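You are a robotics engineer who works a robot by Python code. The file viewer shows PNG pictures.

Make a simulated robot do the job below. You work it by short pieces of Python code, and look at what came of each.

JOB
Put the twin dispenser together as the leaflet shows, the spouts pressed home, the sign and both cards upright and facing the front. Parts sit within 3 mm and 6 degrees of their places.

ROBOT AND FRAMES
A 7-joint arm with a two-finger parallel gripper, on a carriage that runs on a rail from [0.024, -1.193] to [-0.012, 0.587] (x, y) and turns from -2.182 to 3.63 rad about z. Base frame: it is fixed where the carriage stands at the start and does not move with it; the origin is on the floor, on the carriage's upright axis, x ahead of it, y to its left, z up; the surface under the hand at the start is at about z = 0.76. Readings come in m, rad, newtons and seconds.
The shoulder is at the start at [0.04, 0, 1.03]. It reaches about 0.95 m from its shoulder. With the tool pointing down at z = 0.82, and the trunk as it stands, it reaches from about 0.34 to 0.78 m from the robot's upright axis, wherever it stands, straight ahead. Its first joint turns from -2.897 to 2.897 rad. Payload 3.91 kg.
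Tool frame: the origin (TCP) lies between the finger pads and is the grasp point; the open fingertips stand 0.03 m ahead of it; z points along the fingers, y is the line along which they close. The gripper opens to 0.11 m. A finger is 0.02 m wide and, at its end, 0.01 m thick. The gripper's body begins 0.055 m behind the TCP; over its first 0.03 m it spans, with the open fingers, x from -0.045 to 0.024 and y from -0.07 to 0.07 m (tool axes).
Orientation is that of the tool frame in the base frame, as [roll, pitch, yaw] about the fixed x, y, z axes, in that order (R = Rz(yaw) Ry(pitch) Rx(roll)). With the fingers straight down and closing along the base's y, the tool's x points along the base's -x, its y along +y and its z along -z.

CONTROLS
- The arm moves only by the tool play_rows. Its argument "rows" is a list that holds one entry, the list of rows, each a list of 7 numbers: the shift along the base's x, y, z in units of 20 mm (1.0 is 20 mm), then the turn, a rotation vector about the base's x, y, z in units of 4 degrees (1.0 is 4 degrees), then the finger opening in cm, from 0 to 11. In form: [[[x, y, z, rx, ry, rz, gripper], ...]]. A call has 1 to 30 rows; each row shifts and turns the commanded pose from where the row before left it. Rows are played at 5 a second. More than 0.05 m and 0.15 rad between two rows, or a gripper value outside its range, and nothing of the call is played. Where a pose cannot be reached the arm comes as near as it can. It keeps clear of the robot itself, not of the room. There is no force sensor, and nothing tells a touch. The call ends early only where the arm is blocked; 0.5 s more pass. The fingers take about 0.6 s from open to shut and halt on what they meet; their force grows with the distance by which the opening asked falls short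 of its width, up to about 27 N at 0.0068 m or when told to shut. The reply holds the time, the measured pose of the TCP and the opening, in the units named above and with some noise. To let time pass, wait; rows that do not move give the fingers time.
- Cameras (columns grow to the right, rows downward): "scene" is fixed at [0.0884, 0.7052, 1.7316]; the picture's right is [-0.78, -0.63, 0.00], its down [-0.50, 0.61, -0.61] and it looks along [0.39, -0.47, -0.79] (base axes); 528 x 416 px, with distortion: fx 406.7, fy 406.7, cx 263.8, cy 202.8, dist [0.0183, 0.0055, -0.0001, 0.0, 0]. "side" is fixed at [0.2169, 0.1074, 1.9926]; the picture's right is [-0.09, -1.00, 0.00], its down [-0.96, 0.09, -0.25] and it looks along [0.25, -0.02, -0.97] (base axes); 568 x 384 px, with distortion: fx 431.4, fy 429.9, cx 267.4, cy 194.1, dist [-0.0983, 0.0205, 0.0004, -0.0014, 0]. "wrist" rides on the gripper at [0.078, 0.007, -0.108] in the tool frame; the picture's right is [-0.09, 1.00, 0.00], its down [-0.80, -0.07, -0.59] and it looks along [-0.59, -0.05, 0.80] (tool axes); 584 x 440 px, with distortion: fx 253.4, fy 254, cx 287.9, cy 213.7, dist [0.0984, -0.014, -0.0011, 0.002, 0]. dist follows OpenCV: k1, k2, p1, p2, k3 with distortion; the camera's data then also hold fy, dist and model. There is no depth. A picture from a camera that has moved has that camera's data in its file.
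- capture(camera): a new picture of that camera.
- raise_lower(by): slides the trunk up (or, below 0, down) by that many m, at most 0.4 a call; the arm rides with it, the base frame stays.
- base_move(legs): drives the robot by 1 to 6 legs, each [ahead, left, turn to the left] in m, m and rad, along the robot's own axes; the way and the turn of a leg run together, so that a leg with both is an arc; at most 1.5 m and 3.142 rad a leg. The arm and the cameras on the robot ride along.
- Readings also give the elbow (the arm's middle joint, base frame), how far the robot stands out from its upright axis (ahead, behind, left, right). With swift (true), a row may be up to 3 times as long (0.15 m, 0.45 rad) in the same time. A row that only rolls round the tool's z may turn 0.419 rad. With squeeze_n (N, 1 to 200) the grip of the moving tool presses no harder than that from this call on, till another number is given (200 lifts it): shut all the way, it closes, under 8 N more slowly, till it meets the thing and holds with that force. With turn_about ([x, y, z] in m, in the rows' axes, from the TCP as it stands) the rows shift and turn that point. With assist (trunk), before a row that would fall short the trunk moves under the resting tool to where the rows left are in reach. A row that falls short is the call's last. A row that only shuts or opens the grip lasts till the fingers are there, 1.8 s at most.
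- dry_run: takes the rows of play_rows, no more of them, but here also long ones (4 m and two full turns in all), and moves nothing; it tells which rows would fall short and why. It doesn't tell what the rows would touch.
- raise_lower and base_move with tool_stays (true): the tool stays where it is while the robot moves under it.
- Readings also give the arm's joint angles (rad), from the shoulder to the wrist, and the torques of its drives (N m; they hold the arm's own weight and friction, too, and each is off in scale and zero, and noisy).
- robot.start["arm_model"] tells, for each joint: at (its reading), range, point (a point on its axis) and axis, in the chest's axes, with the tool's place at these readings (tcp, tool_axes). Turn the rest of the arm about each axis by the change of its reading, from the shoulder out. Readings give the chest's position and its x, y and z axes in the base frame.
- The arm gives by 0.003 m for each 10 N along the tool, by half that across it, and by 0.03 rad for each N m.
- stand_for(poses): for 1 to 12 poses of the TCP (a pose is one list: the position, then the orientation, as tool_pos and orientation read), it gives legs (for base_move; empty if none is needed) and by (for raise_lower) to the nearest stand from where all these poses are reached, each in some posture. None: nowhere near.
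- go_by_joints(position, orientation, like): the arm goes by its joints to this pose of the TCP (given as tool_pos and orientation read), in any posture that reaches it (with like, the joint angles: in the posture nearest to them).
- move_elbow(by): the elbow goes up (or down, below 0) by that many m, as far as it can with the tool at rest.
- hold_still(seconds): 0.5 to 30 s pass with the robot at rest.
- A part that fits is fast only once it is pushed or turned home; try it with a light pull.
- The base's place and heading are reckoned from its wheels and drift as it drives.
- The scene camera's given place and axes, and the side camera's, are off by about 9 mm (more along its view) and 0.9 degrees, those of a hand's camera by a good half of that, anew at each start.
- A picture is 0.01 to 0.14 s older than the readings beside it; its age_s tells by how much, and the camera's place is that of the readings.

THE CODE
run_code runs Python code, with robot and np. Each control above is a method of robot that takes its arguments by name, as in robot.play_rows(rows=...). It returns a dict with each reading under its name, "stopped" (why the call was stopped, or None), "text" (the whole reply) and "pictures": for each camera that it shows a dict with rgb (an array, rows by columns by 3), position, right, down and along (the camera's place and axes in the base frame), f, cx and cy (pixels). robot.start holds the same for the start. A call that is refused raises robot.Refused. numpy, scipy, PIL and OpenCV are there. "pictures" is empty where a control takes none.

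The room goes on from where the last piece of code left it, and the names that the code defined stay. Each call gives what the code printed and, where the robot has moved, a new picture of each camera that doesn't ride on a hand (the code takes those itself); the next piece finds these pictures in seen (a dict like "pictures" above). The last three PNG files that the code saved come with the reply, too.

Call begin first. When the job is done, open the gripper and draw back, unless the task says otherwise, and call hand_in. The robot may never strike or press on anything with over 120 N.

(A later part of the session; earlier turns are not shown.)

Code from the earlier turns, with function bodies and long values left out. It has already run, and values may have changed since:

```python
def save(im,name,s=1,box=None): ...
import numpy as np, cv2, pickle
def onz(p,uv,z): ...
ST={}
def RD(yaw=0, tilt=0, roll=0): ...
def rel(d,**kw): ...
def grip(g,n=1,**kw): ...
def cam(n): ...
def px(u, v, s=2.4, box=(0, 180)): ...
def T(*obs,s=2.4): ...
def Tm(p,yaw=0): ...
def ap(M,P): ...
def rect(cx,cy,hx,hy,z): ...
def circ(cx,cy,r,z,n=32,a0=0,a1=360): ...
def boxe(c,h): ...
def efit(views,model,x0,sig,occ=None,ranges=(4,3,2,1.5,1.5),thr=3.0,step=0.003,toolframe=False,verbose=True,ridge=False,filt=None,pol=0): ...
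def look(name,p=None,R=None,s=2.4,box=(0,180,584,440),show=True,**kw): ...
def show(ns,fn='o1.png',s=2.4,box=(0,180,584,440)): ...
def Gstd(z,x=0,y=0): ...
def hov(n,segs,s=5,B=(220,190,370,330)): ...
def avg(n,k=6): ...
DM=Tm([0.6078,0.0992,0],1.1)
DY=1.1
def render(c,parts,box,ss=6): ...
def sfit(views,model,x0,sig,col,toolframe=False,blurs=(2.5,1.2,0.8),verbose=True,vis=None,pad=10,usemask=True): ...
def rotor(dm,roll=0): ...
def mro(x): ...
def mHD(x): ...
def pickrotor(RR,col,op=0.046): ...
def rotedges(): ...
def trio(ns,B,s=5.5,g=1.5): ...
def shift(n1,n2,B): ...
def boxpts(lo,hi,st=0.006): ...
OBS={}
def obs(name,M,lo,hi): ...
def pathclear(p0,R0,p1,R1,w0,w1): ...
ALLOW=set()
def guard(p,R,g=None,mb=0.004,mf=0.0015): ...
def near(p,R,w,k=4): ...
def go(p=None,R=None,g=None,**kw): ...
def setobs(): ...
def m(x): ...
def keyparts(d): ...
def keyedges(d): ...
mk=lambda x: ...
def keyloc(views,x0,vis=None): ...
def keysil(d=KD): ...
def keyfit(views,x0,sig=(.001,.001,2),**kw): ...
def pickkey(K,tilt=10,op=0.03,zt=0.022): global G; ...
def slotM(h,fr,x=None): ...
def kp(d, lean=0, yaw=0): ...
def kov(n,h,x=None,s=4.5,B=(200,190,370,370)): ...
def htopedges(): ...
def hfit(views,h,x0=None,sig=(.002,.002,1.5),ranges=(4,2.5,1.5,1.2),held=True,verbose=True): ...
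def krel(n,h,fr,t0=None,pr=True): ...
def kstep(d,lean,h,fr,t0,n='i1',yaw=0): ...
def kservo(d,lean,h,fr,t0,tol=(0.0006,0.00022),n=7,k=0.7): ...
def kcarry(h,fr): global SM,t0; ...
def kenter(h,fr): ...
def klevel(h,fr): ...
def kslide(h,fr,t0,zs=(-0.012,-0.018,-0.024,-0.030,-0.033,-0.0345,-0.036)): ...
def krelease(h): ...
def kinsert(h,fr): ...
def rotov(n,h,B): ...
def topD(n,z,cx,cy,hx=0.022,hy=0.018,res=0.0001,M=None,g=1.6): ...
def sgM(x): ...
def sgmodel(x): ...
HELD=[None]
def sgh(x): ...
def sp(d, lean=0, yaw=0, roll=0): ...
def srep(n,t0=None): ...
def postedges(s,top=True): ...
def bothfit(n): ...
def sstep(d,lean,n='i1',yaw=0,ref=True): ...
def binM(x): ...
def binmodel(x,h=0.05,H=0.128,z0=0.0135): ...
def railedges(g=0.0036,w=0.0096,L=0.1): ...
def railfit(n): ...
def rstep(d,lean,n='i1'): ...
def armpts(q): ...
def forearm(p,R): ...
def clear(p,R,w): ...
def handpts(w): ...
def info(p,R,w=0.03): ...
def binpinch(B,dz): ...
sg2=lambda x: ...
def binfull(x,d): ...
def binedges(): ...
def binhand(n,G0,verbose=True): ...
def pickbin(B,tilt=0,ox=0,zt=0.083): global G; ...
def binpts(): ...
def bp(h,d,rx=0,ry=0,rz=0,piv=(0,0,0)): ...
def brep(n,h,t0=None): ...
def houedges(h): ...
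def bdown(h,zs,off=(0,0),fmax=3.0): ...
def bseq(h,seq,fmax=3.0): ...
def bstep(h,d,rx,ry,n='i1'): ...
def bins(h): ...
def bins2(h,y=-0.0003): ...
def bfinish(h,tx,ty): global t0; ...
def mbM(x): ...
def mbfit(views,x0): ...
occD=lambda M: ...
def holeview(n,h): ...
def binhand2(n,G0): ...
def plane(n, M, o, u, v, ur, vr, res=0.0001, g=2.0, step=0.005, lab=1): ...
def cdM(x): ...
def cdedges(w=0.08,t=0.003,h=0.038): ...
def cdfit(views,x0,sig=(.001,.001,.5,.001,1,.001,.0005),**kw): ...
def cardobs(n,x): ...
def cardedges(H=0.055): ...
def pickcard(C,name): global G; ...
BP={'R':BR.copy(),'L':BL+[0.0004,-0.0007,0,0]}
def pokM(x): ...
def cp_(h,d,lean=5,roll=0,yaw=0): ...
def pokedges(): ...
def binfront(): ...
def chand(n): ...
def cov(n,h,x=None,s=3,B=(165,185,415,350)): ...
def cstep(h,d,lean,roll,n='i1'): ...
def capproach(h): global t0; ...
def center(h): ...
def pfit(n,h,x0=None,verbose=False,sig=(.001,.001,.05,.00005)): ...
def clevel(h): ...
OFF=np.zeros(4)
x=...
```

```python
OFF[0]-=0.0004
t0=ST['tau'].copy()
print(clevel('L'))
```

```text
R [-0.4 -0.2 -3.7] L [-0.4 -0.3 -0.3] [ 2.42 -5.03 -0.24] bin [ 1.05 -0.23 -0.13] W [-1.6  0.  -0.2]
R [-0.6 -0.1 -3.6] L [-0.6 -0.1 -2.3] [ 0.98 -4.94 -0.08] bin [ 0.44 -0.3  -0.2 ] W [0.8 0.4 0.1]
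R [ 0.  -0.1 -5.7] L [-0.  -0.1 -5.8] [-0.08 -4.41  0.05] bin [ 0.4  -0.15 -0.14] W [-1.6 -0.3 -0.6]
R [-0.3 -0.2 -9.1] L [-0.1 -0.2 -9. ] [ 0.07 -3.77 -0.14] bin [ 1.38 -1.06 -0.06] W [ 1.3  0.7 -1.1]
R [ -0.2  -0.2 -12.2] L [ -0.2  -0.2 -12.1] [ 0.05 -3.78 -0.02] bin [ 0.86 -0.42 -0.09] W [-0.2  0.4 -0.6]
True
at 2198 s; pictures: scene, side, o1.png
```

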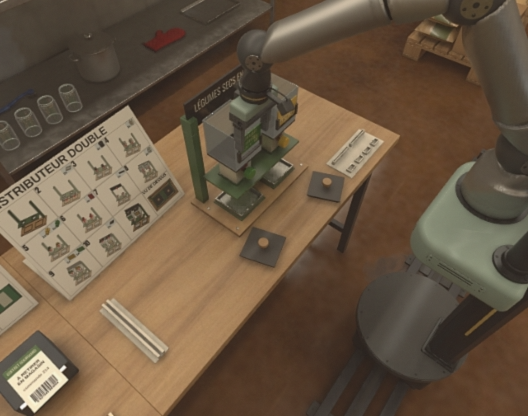

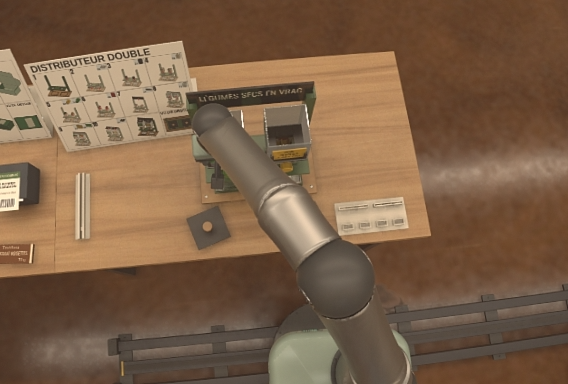

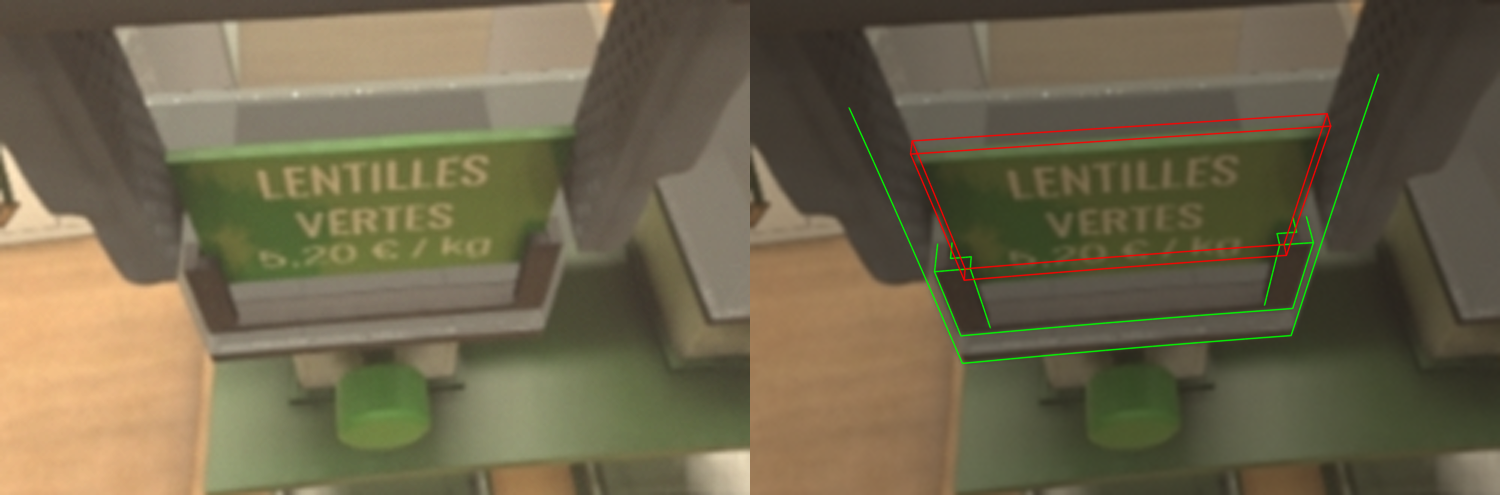

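```python
grip(0.088,2)
look('r1',show=False)
HELD[0]=None
rel([-0.015,0,0.004],v=0.008,quiet=True)
rel([-0.03,0,0.02],v=0.02,quiet=True)
ALLOW.clear()
look('r3',show=False);avg('r3',4)
x=efit(['r3'],lambda x:[ap(mbM(x),s) for s in pokedges()+[binfront()[0][:2],binfront()[0][2:]]],BP['L'],(.001,.001,.3,.0001),ranges=(2,1.5,1),thr=3,step=0.0012);print(x)
M=pokM(x)@Tm([-0.0005,0,-0.0305])
save(hov('r3',[[ap(mbM(x),q) for q in pokedges()+binfront()],[ap(M,q) for q in cardedges()]],4,(200,175,390,310)),'o1.png')
```

```text
grip -> 0.0882
fit [ 0.001   0.0742 -0.329   0.9512] n [344] med px 0.11
[ 0.001   0.0742 -0.329   0.9512]
at 2202 s; pictures: scene, side, o1.png
```

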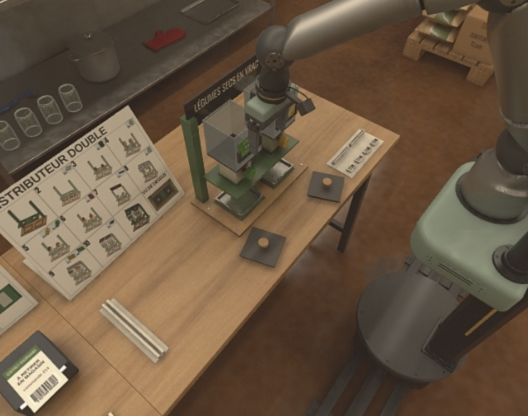

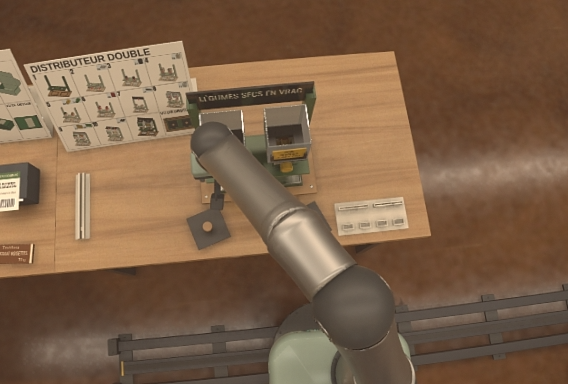

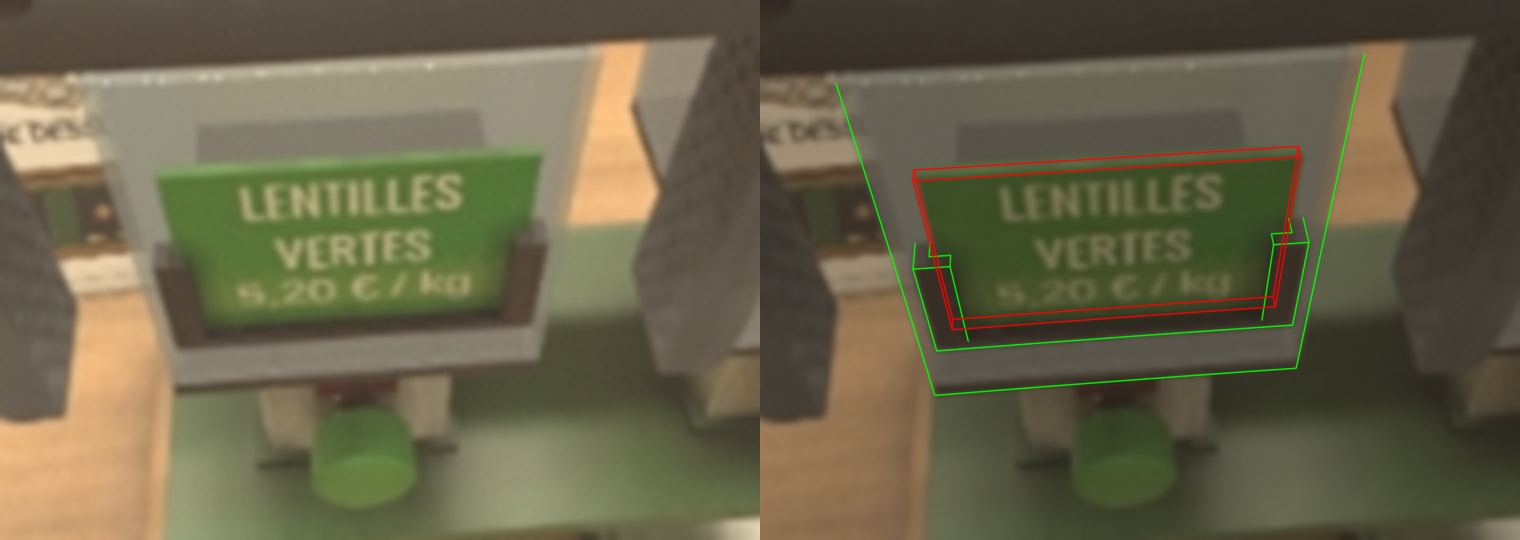

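```python
BP['L']=np.array([0.0008,0.0743,-0.25,0.9512])
print({k:(v[0][:3,3].round(3),np.round(v[1],3),np.round(v[2],3)) for k,v in OBS.items() if k in('lidL','lidR','pokL','binL','base','signUp','postL')})
go([0.44,0.21,1.06],RD(1),quiet=True,v=0.025)
go([0.43,0.25,0.90],RD(1),quiet=True,v=0.025)
look('l0',show=False);avg('l0',4)
print(ST['q'].round(2))
show('l0')
```

```text
{'base': (array([0.608, 0.099, 0.   ]), array([-0.11 , -0.165,  0.76 ]), array([0.1  , 0.165, 0.79 ])), 'postL': (array([0.608, 0.099, 0.   ]), array([0.062, 0.126, 0.76 ]), array([0.098, 0.153, 1.083])), 'lidL': (array([0.442, 0.25 , 0.   ]), array([-0.07, -0.07,  0.76]), array([0.07 , 0.07 , 0.792])), 'lidR': (array([ 0.45, -0.04,  0.  ]), array([-0.07, -0.07,  0.76]), array([0.07 , 0.07 , 0.792])), 'signUp': (array([0.608, 0.099, 0.   ]), array([ 0.075, -0.146,  1.04 ]), array([0.084, 0.146, 1.126])), 'binL': (array([0.608, 0.099, 0.   ]), array([-0.051,  0.024,  0.963]), array([0.051, 0.126, 1.08 ])), 'pokL': (array([0.608, 0.099, 0.   ]), array([-0.06 ,  0.028,  0.996]), array([-0.05 ,  0.122,  1.034]))}
[-0.77  0.76 -0.01  1.76  0.    0.61  0.73]
Traceback (most recent call last):
  File "code213", line 8, in <module>
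    show('l0')
    ~~~~^^^^^^
KeyError: 'l'
at 2205 s; pictures: scene, side
```

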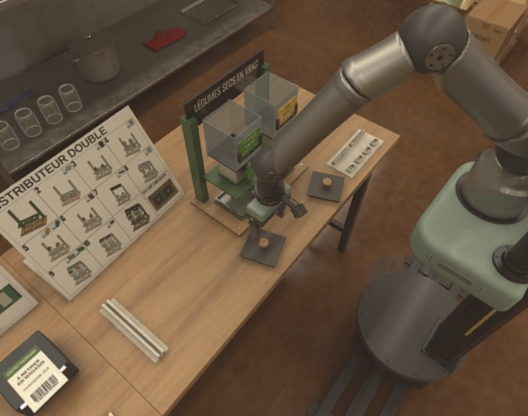

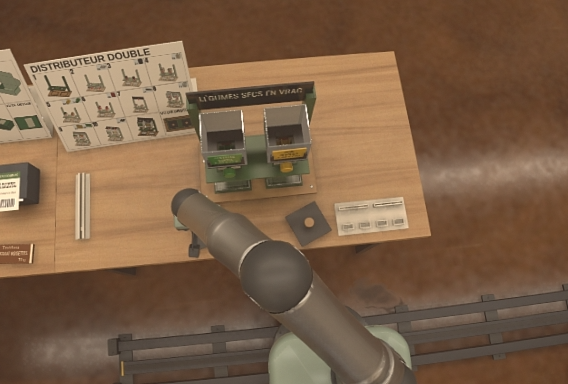

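```python
import os
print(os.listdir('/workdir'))
src=open('/workdir/lib0.py').read()
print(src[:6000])
save(hov('l0',[],3,(165,165,415,400)),'o1.png')
```

```text
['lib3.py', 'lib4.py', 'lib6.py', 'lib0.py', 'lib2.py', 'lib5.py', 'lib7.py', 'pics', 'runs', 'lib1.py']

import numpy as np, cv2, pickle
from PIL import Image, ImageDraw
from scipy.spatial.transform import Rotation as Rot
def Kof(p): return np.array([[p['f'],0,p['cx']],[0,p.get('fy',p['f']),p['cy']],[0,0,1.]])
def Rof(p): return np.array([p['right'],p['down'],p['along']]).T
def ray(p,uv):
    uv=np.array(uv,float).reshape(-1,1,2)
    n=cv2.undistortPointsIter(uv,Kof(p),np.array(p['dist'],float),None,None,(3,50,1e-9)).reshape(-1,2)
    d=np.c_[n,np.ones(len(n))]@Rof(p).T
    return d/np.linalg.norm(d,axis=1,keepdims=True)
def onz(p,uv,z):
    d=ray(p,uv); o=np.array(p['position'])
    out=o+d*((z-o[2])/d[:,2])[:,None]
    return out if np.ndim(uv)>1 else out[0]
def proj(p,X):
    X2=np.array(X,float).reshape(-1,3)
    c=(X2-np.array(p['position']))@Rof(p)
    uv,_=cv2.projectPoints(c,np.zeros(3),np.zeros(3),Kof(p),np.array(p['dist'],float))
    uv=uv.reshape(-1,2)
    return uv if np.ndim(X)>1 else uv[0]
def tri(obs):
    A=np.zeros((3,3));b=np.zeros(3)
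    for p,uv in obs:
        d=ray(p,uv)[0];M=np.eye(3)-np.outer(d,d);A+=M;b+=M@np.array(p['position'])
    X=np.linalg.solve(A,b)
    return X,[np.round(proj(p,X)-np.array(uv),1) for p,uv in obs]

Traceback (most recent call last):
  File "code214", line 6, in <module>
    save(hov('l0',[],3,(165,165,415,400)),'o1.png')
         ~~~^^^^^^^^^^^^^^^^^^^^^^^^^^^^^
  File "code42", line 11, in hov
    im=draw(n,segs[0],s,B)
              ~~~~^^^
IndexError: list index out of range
at 2205 s; pictures: none, as the robot has not moved
```

```python
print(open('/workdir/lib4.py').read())
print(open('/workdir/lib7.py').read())
show(['l0'])
```

```text
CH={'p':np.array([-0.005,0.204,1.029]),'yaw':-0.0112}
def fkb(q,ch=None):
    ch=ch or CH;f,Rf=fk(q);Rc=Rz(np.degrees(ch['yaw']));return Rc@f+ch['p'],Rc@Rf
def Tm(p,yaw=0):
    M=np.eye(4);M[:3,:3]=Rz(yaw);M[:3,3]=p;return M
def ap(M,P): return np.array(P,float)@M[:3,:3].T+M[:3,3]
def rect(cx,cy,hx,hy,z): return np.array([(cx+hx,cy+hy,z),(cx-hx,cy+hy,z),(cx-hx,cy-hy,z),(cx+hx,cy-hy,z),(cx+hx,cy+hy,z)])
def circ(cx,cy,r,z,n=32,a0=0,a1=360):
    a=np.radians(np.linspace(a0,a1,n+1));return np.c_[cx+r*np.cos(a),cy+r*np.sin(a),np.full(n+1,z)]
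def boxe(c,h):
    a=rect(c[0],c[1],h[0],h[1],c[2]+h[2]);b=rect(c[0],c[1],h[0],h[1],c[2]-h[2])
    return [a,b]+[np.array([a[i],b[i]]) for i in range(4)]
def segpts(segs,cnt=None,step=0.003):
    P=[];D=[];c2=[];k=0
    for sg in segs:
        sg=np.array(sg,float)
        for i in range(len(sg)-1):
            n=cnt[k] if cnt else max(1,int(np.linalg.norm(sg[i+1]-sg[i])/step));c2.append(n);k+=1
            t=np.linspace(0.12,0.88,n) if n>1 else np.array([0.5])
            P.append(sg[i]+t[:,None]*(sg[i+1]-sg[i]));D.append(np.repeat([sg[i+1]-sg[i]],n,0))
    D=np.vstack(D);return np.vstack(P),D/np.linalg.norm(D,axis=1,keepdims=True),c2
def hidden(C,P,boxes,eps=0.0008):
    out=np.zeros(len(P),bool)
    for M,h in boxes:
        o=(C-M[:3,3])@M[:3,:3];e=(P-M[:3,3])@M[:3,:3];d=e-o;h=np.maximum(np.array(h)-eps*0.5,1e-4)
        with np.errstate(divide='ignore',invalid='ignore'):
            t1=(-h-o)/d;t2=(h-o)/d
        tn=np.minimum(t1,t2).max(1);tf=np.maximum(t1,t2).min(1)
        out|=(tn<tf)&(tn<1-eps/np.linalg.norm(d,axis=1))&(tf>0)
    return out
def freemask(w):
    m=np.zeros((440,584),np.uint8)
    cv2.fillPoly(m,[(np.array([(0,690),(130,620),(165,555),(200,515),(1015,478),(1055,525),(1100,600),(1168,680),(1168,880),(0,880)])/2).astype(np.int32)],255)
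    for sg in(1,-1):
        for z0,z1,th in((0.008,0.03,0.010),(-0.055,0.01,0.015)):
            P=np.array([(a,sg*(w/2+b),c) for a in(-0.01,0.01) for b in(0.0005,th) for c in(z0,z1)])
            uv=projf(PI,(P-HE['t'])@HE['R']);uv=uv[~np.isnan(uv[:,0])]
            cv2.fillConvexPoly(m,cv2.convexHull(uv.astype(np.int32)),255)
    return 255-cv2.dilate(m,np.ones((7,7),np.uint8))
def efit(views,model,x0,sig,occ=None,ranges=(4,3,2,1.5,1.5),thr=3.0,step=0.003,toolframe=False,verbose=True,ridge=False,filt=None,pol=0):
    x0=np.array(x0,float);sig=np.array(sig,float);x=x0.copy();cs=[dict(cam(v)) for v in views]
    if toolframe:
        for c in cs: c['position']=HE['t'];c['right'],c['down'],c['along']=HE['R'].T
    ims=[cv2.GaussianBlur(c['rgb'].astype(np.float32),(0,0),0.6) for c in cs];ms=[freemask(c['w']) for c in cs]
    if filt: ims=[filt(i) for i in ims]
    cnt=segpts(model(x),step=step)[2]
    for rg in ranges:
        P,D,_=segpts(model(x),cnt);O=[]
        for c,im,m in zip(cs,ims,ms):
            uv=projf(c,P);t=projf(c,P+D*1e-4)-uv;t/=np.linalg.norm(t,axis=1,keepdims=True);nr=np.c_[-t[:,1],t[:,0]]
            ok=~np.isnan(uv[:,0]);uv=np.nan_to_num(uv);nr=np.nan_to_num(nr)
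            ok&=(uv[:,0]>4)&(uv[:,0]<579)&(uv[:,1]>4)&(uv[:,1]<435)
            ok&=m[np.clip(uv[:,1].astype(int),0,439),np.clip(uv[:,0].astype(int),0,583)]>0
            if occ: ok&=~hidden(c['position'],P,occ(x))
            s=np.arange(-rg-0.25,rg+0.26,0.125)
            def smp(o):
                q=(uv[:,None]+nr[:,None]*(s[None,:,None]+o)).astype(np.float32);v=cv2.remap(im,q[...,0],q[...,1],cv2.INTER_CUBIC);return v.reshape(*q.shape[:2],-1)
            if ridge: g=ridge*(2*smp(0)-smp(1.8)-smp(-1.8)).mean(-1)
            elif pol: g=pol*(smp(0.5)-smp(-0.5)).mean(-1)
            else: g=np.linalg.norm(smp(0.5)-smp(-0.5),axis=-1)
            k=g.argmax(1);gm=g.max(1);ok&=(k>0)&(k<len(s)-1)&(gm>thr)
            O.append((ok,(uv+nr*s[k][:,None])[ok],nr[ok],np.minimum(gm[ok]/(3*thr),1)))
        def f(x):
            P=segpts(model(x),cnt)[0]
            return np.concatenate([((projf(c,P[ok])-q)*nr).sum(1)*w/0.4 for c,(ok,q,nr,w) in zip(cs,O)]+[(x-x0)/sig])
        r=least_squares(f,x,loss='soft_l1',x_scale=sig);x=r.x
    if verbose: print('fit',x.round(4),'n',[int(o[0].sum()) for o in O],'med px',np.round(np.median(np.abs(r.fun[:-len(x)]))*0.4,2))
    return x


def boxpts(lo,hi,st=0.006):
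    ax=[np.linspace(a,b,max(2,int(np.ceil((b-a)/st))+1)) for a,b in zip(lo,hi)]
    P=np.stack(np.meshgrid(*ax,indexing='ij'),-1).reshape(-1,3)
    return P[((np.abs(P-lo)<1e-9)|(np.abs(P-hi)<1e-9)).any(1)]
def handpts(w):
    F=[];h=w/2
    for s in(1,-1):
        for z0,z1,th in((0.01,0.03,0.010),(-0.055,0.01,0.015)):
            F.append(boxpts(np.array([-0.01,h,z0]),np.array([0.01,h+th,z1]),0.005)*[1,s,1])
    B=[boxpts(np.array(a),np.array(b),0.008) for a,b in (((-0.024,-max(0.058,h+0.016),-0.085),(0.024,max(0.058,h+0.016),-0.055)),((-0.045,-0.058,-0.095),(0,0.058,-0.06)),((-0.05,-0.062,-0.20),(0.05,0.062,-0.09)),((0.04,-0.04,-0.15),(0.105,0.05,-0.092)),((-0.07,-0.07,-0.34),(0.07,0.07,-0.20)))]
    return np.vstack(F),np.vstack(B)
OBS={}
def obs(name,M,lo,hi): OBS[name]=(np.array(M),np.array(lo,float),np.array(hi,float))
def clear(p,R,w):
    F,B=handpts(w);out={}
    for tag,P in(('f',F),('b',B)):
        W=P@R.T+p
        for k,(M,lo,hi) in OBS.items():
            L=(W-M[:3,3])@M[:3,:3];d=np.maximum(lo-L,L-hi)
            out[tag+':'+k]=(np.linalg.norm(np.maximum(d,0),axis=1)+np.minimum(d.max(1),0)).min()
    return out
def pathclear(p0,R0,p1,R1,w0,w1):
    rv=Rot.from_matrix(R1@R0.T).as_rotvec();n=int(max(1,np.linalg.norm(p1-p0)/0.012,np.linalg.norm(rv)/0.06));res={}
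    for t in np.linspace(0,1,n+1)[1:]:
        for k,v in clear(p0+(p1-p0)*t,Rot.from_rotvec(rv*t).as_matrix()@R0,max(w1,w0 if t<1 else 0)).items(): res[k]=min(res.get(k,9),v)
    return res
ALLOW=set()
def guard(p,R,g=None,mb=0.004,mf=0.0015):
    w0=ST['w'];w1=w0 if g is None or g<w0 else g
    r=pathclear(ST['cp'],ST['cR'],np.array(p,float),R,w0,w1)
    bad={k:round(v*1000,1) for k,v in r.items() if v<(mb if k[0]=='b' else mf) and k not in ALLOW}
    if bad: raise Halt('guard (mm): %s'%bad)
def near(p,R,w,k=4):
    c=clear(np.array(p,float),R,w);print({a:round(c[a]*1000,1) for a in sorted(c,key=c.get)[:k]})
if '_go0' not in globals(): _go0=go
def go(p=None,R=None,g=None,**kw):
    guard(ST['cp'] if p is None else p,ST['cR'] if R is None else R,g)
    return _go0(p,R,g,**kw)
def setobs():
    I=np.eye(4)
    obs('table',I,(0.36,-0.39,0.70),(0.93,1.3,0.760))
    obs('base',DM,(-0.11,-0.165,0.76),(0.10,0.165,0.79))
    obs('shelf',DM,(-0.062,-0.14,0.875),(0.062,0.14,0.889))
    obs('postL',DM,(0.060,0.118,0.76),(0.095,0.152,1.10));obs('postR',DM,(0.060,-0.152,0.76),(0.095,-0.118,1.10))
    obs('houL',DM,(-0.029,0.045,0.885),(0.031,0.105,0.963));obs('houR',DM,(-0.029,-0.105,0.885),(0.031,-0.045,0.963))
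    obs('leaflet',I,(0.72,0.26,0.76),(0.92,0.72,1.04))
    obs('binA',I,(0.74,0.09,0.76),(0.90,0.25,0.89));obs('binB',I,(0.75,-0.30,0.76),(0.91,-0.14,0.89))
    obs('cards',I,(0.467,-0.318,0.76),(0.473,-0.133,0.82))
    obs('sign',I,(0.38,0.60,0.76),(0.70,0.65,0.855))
at 2205 s; pictures: o1.png
```

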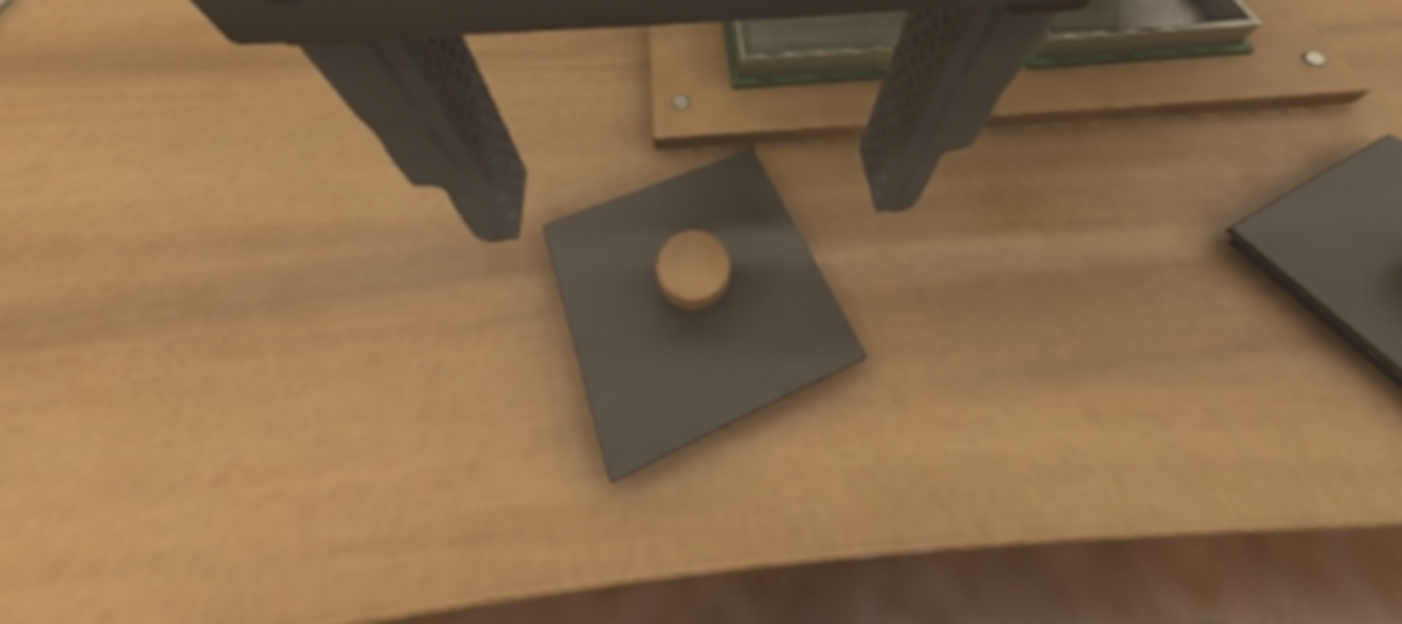

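```python
go([0.43,0.11,0.90],RD(1),g=0.05,quiet=True,v=0.025)
go([0.43,0.105,0.81],RD(1),quiet=True,v=0.02)
look('l1',show=False);avg('l1',4)
print(ST['q'].round(2))
go([0.43,0.105,0.90],RD(1),quiet=True,v=0.025)
go([0.44,-0.04,0.88],RD(1),g=0.09,quiet=True,v=0.025)
look('l2',show=False);avg('l2',4)
show(['l1','l2'])
```

```text
[-0.52  0.86  0.    2.02 -0.01  0.27  0.5 ]
at 2212 s; pictures: scene, side, o1.png
```

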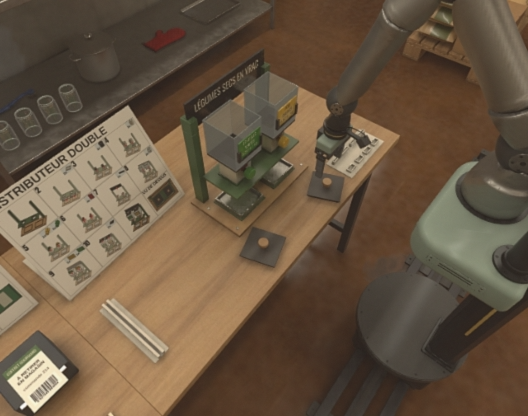

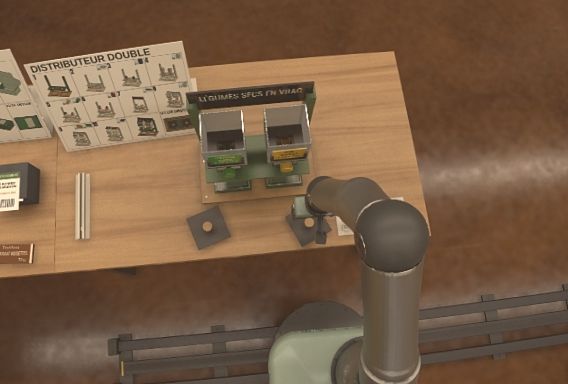

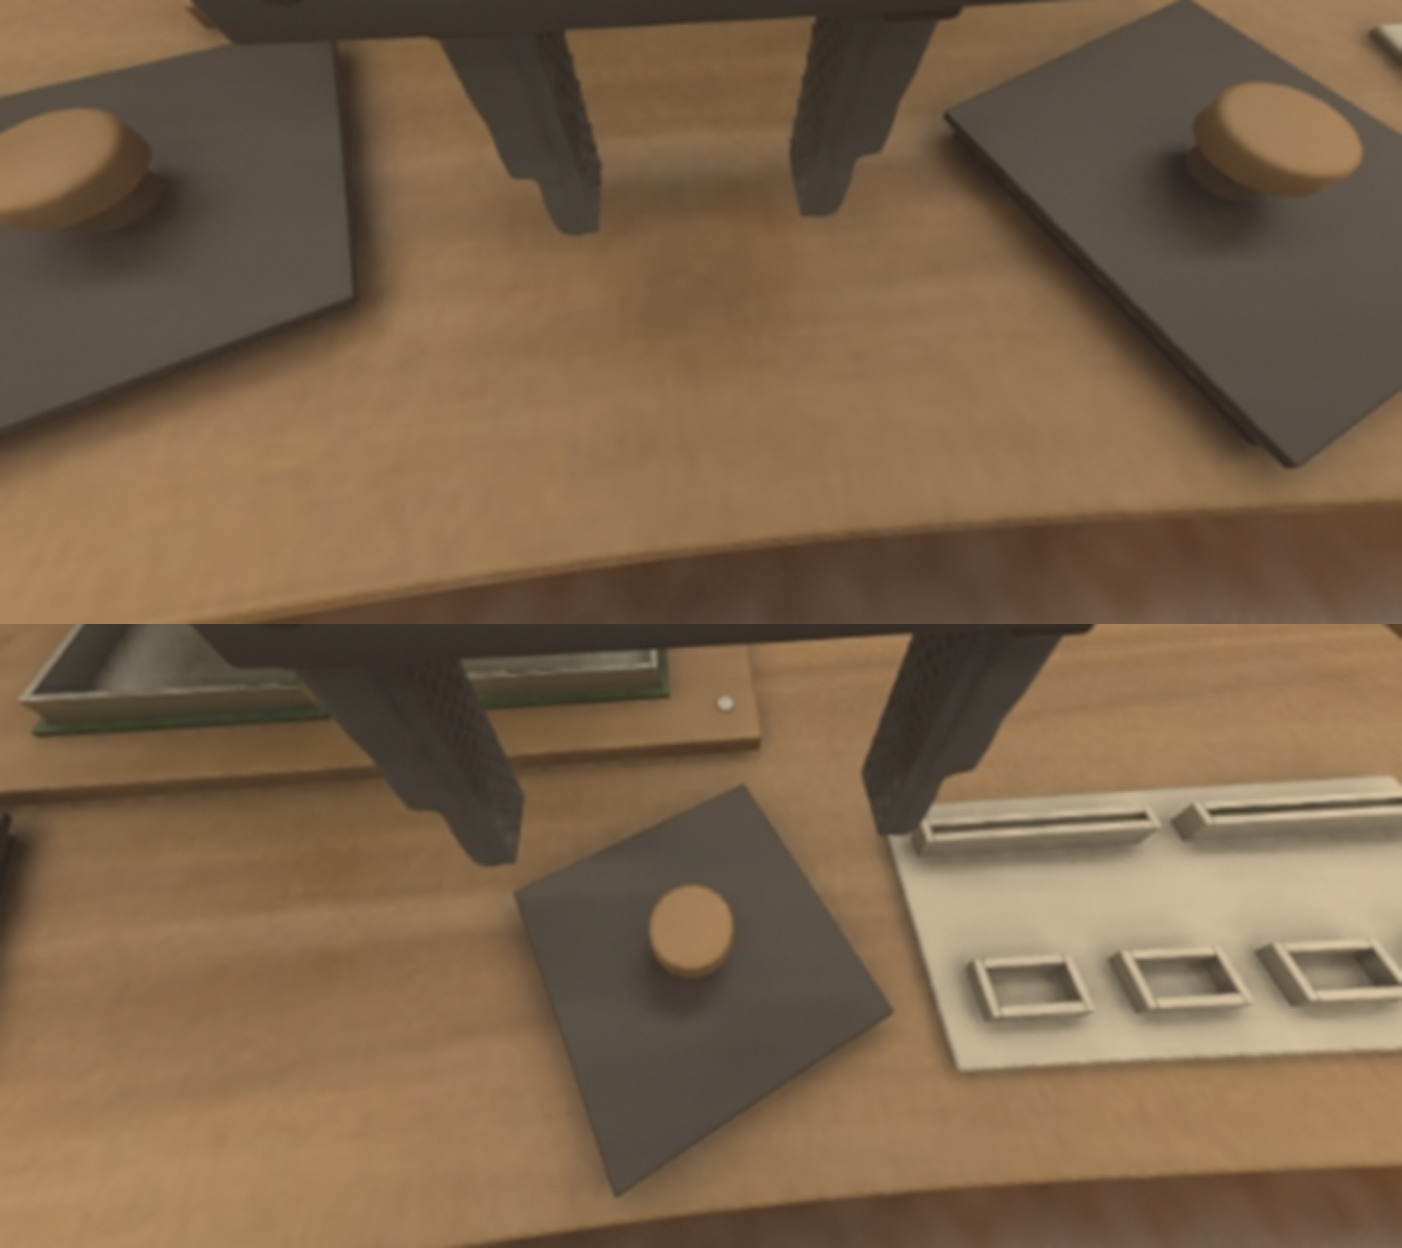

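```python
np.set_printoptions(suppress=True)
for o in ([('l0',752,150),('l1',334,40)],[('l0',866,356),('l1',353,297)],[('l1',945,115),('l2',515,893-624),('l0',1228,232)],[('l1',1188,0),('l2',744,785-624),('l0',1391,135)],[('l1',1296,462),('l2',617,1195-624)],[('l1',1290,135),('l2',692,929-624)],[('l1',45,160),('l0',693,266)]):
    print(T(*o))
for n,pts in (('l0',[(543,227),(752,150),(866,356),(613,481)]),('l2',[(515,269),(744,161),(893,388),(617,571)])):
    P=np.array([onz(cam(n),px(u,v),0.771) for u,v in pts]);print(P.round(4),P.mean(0),[round(np.linalg.norm(P[i]-P[i-1]),4) for i in range(4)],np.degrees(np.arctan2(*(P[0]-P[3])[[1,0]])))
```

```text
[0.5066 0.2205 0.7655] [(0.5, -2.0), (-0.8, 2.9)]
[0.5066 0.2205 0.7655]
[0.4128 0.1879 0.7705] [(-0.0, 0.1), (0.0, -0.1)]
[0.4128 0.1879 0.7705]
[0.4563 0.0286 0.7699] [(0.6, -0.1), (-0.1, -1.2), (-0.1, 1.1)]
[0.4563 0.0286 0.7699]
[ 0.4966 -0.062   0.7719] [(0.3, 0.7), (-0.2, -0.5), (0.0, -0.1)]
[ 0.4966 -0.062   0.7719]
[ 0.3669 -0.0124  0.7718] [(0.0, 0.0), (-0.0, -0.0)]
[ 0.3669 -0.0124  0.7718]
[ 0.4304 -0.0371  0.7927] [(0.6, 0.9), (-0.2, -0.8)]
[ 0.4304 -0.0371  0.7927]
[0.4429 0.251  0.7919] [(0.3, -0.6), (-0.1, 0.4)]
[0.4429 0.251  0.7919]
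[[0.4732 0.3139 0.771 ]
 [0.5058 0.2204 0.771 ]
 [0.4126 0.1881 0.771 ]
 [0.3802 0.281  0.771 ]] [0.4429 0.2508 0.771 ] [np.float64(0.0987), np.float64(0.099), np.float64(0.0987), np.float64(0.0984)] 19.49247842419373
[[ 0.457   0.0285  0.771 ]
 [ 0.4977 -0.0619  0.771 ]
 [ 0.4073 -0.1023  0.771 ]
 [ 0.367  -0.0123  0.771 ]] [ 0.4322 -0.037   0.771 ] [np.float64(0.0988), np.float64(0.0992), np.float64(0.099), np.float64(0.0985)] 24.409524701954115
at 2212 s; pictures: none, as the robot has not moved
```

```python
def lidM(x): return Tm([x[0],x[1],x[3]],x[2])   # origin: middle of the plate's top
def lfit(views,x0,sig=(.001,.001,1,.001,.001,.001)):
    return efit(views,lambda x:[ap(lidM(x),rect(0,0,x[4],x[5],0))],x0,sig,occ=lambda x:[(lidM(x)@Tm([0,0,0.011]),(0.016,0.016,0.012))],ranges=(2,1.5,1),thr=5,step=0.002)
LL=lfit(['l0','l1'],[0.4429,0.2508,19.5,0.771,0.0497,0.0497])
LR=lfit(['l2','l1','l0'],[0.4322,-0.037,24.4,0.771,0.0497,0.0497])
def lidsegs(hp=0.0465,tp=0.003,dp=0.011): return boxe((0,0,-tp/2),(0.05,0.05,tp/2)),[rect(0,0,hp,hp,-dp)],[circ(0,0,0.014,0.021),circ(0,0,0.014,0.013),circ(0,0,0.009,0)]
im=hov('l1',[[ap(lidM(LR),s) for s in g] for g in lidsegs()],4,(384,175,584,385))
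save(np.clip(im*1.4,0,255).astype(np.uint8),'o1.png')
```

```text
fit [ 0.4434  0.2514 19.0321  0.7714  0.0497  0.0502] n [173, 102] med px 0.08
fit [ 0.4319 -0.0367 24.3321  0.7723  0.0499  0.0498] n [196, 136, 78] med px 0.25
at 2212 s; pictures: o1.png
```

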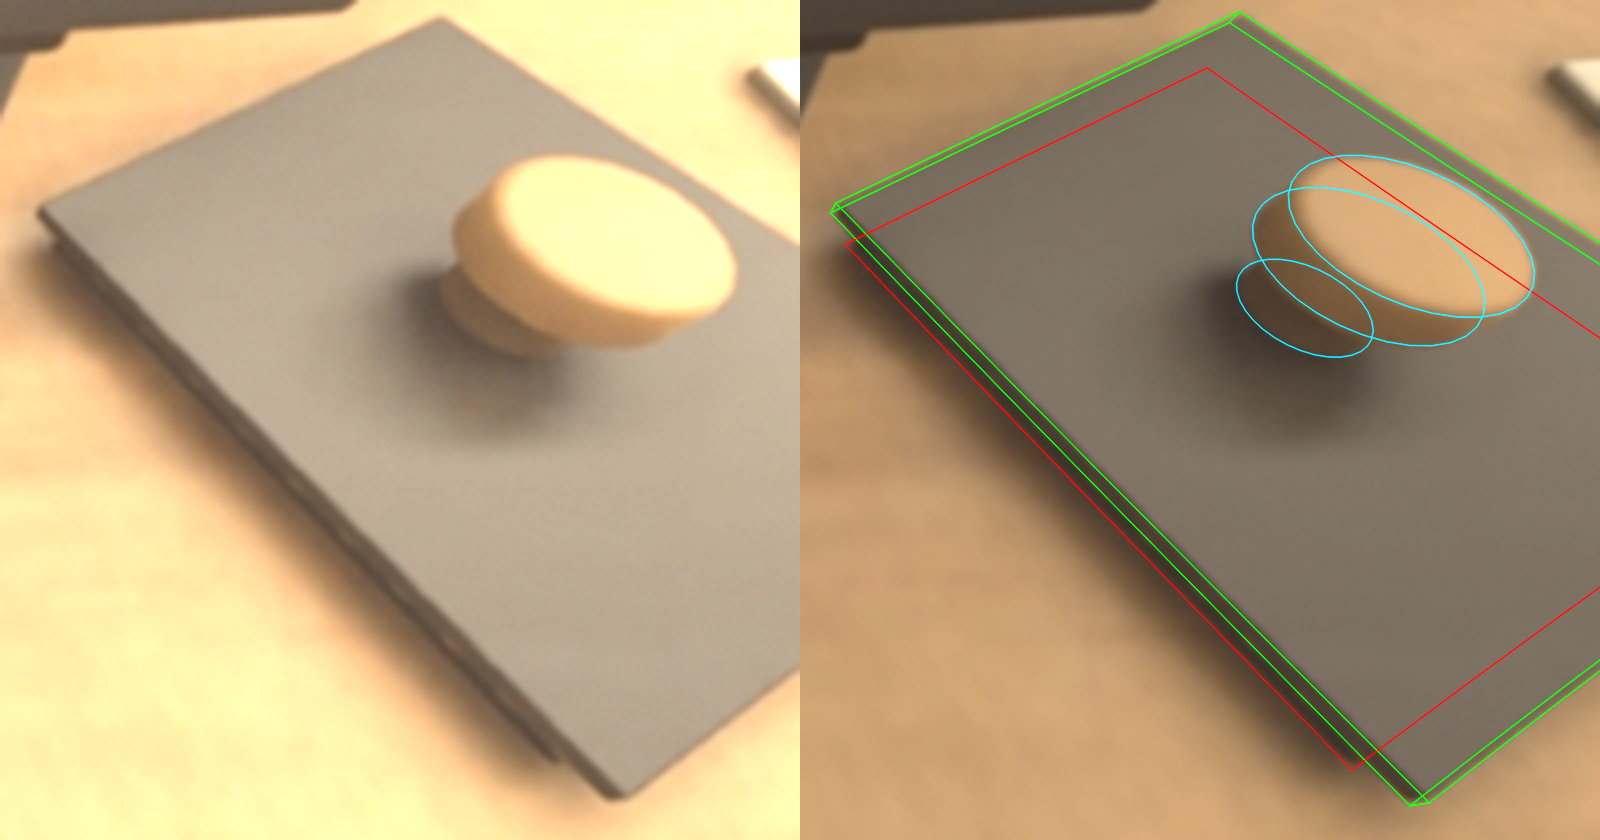

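```python
obs('cardR',DM,(-0.056,-0.117,1.0),(-0.05,-0.034,1.056));obs('cardL',DM,(-0.056,0.033,1.0),(-0.05,0.116,1.056))
go([0.44,-0.02,1.17],RD(1),g=0.04,quiet=True,v=0.03)
for h in 'RL':
    M=mbM(BP[h])
    for k,(dx,z) in enumerate(((-0.04,1.17),(0.0,1.17),(0.0,1.135))):
        p=ap(M,[dx,0,0]);p[2]=z
        look('b%s%d'%(h,k),p,RD(DY),show=False,v=0.02);avg('b%s%d'%(h,k),4)
    print(ST['q'].round(2))
    rel([0,0,0.035],quiet=True,v=0.02)
def rimsegs(hi=0.047): return [rect(0,0,0.05,0.05,0.128),rect(0,0,hi,hi,0.128)]
save(np.vstack([hov(n,[[ap(mbM(BP[n[1]]),s) for s in rimsegs()]],3,(165,180,415,400)) for n in('bR1','bL1')]),'o1.png')
```

```text
[-0.2   0.56  0.07  1.37 -0.04  1.21  0.24]
[-0.43  0.7   0.1   1.12 -0.06  1.31  0.49]
at 2226 s; pictures: scene, side, o1.png
```

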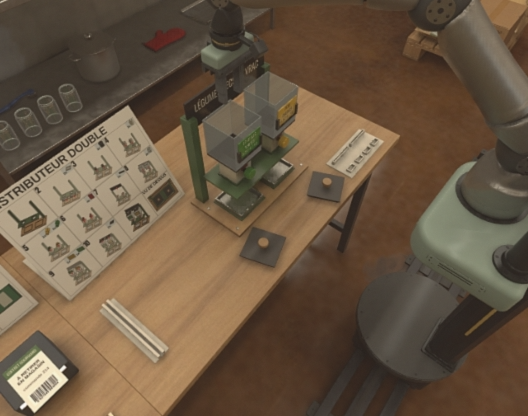

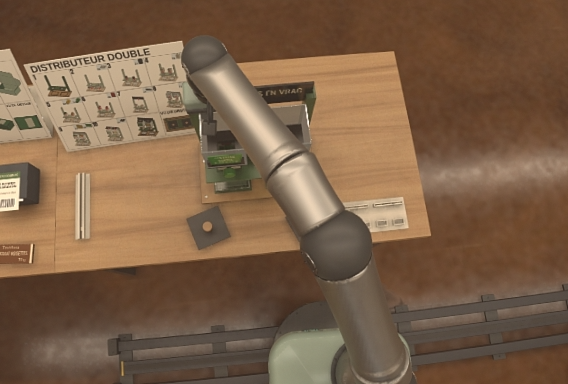

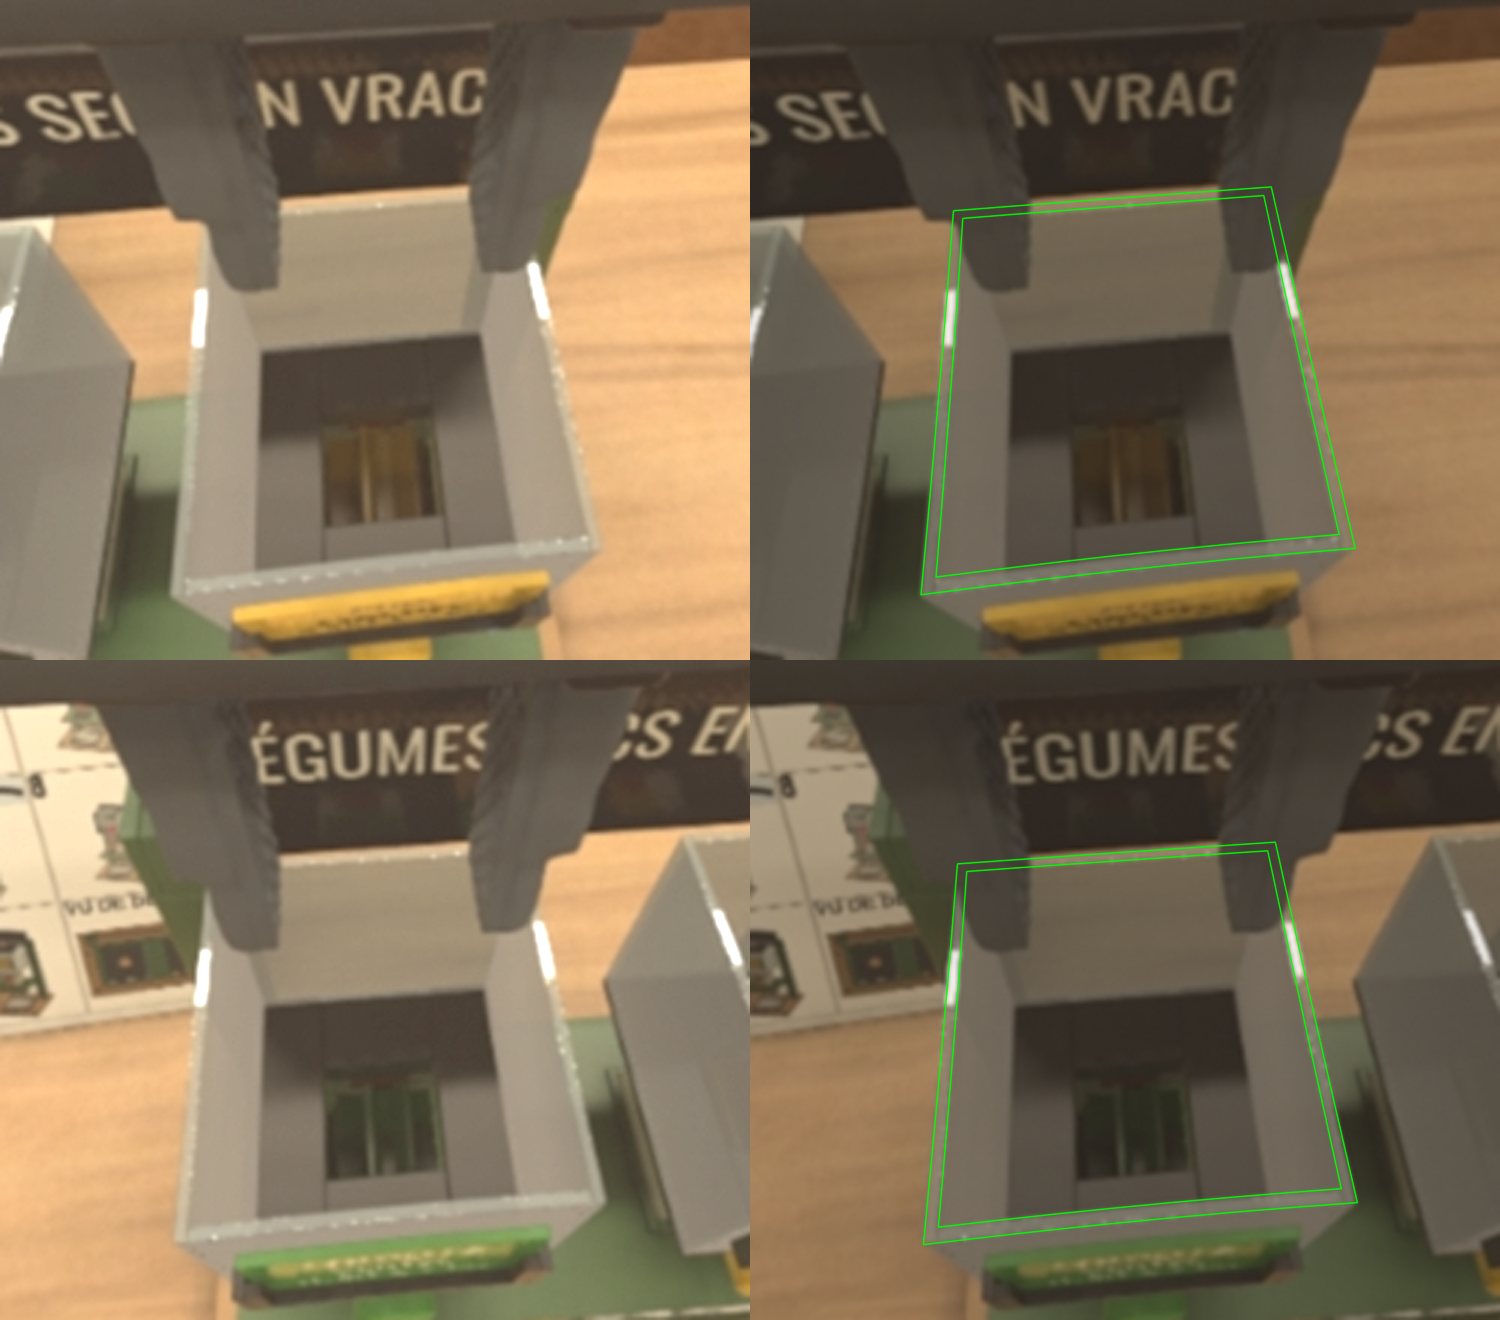

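```python
RP={}
for h in 'RL':
    for vs in (['b%s1'%h],['b%s2'%h],['b%s%d'%(h,k) for k in range(3)]):
        x=efit(vs,lambda x:[ap(mbM(x),s) for s in [rect(0,0,0.05,0.05,0.128),rect(0,0,x[4],x[4],0.128)]],list(BP[h])+[0.047],(.001,.001,.5,.0007,.0005),ranges=(1.5,1.2,1),thr=3,step=0.002)
    RP[h]=x[:4]
save(np.vstack([hov(n,[[ap(mbM(RP[n[1]]),s) for s in rimsegs()+pokedges()],[ap(pokM(RP[n[1]])@Tm([-0.0005,0,-0.0305]),q) for q in cardedges()[:1]]],3,(165,200,415,420)) for n in('bR2','bL2')]),'o1.png')
```

```text
fit [ 0.0004 -0.0755  0.2569  0.9503  0.0472] n [288] med px 0.13
fit [ 0.0005 -0.0757  0.2505  0.9509  0.0473] n [260] med px 0.13
fit [ 0.0004 -0.0756  0.3045  0.9508  0.0472] n [190, 285, 258] med px 0.23
fit [ 0.0008  0.0743 -0.2407  0.9511  0.0472] n [302] med px 0.21
fit [ 0.001   0.0736 -0.2302  0.9511  0.0473] n [260] med px 0.13
fit [ 0.0009  0.0739 -0.1761  0.9513  0.0472] n [193, 304, 259] med px 0.36
at 2226 s; pictures: o1.png
```

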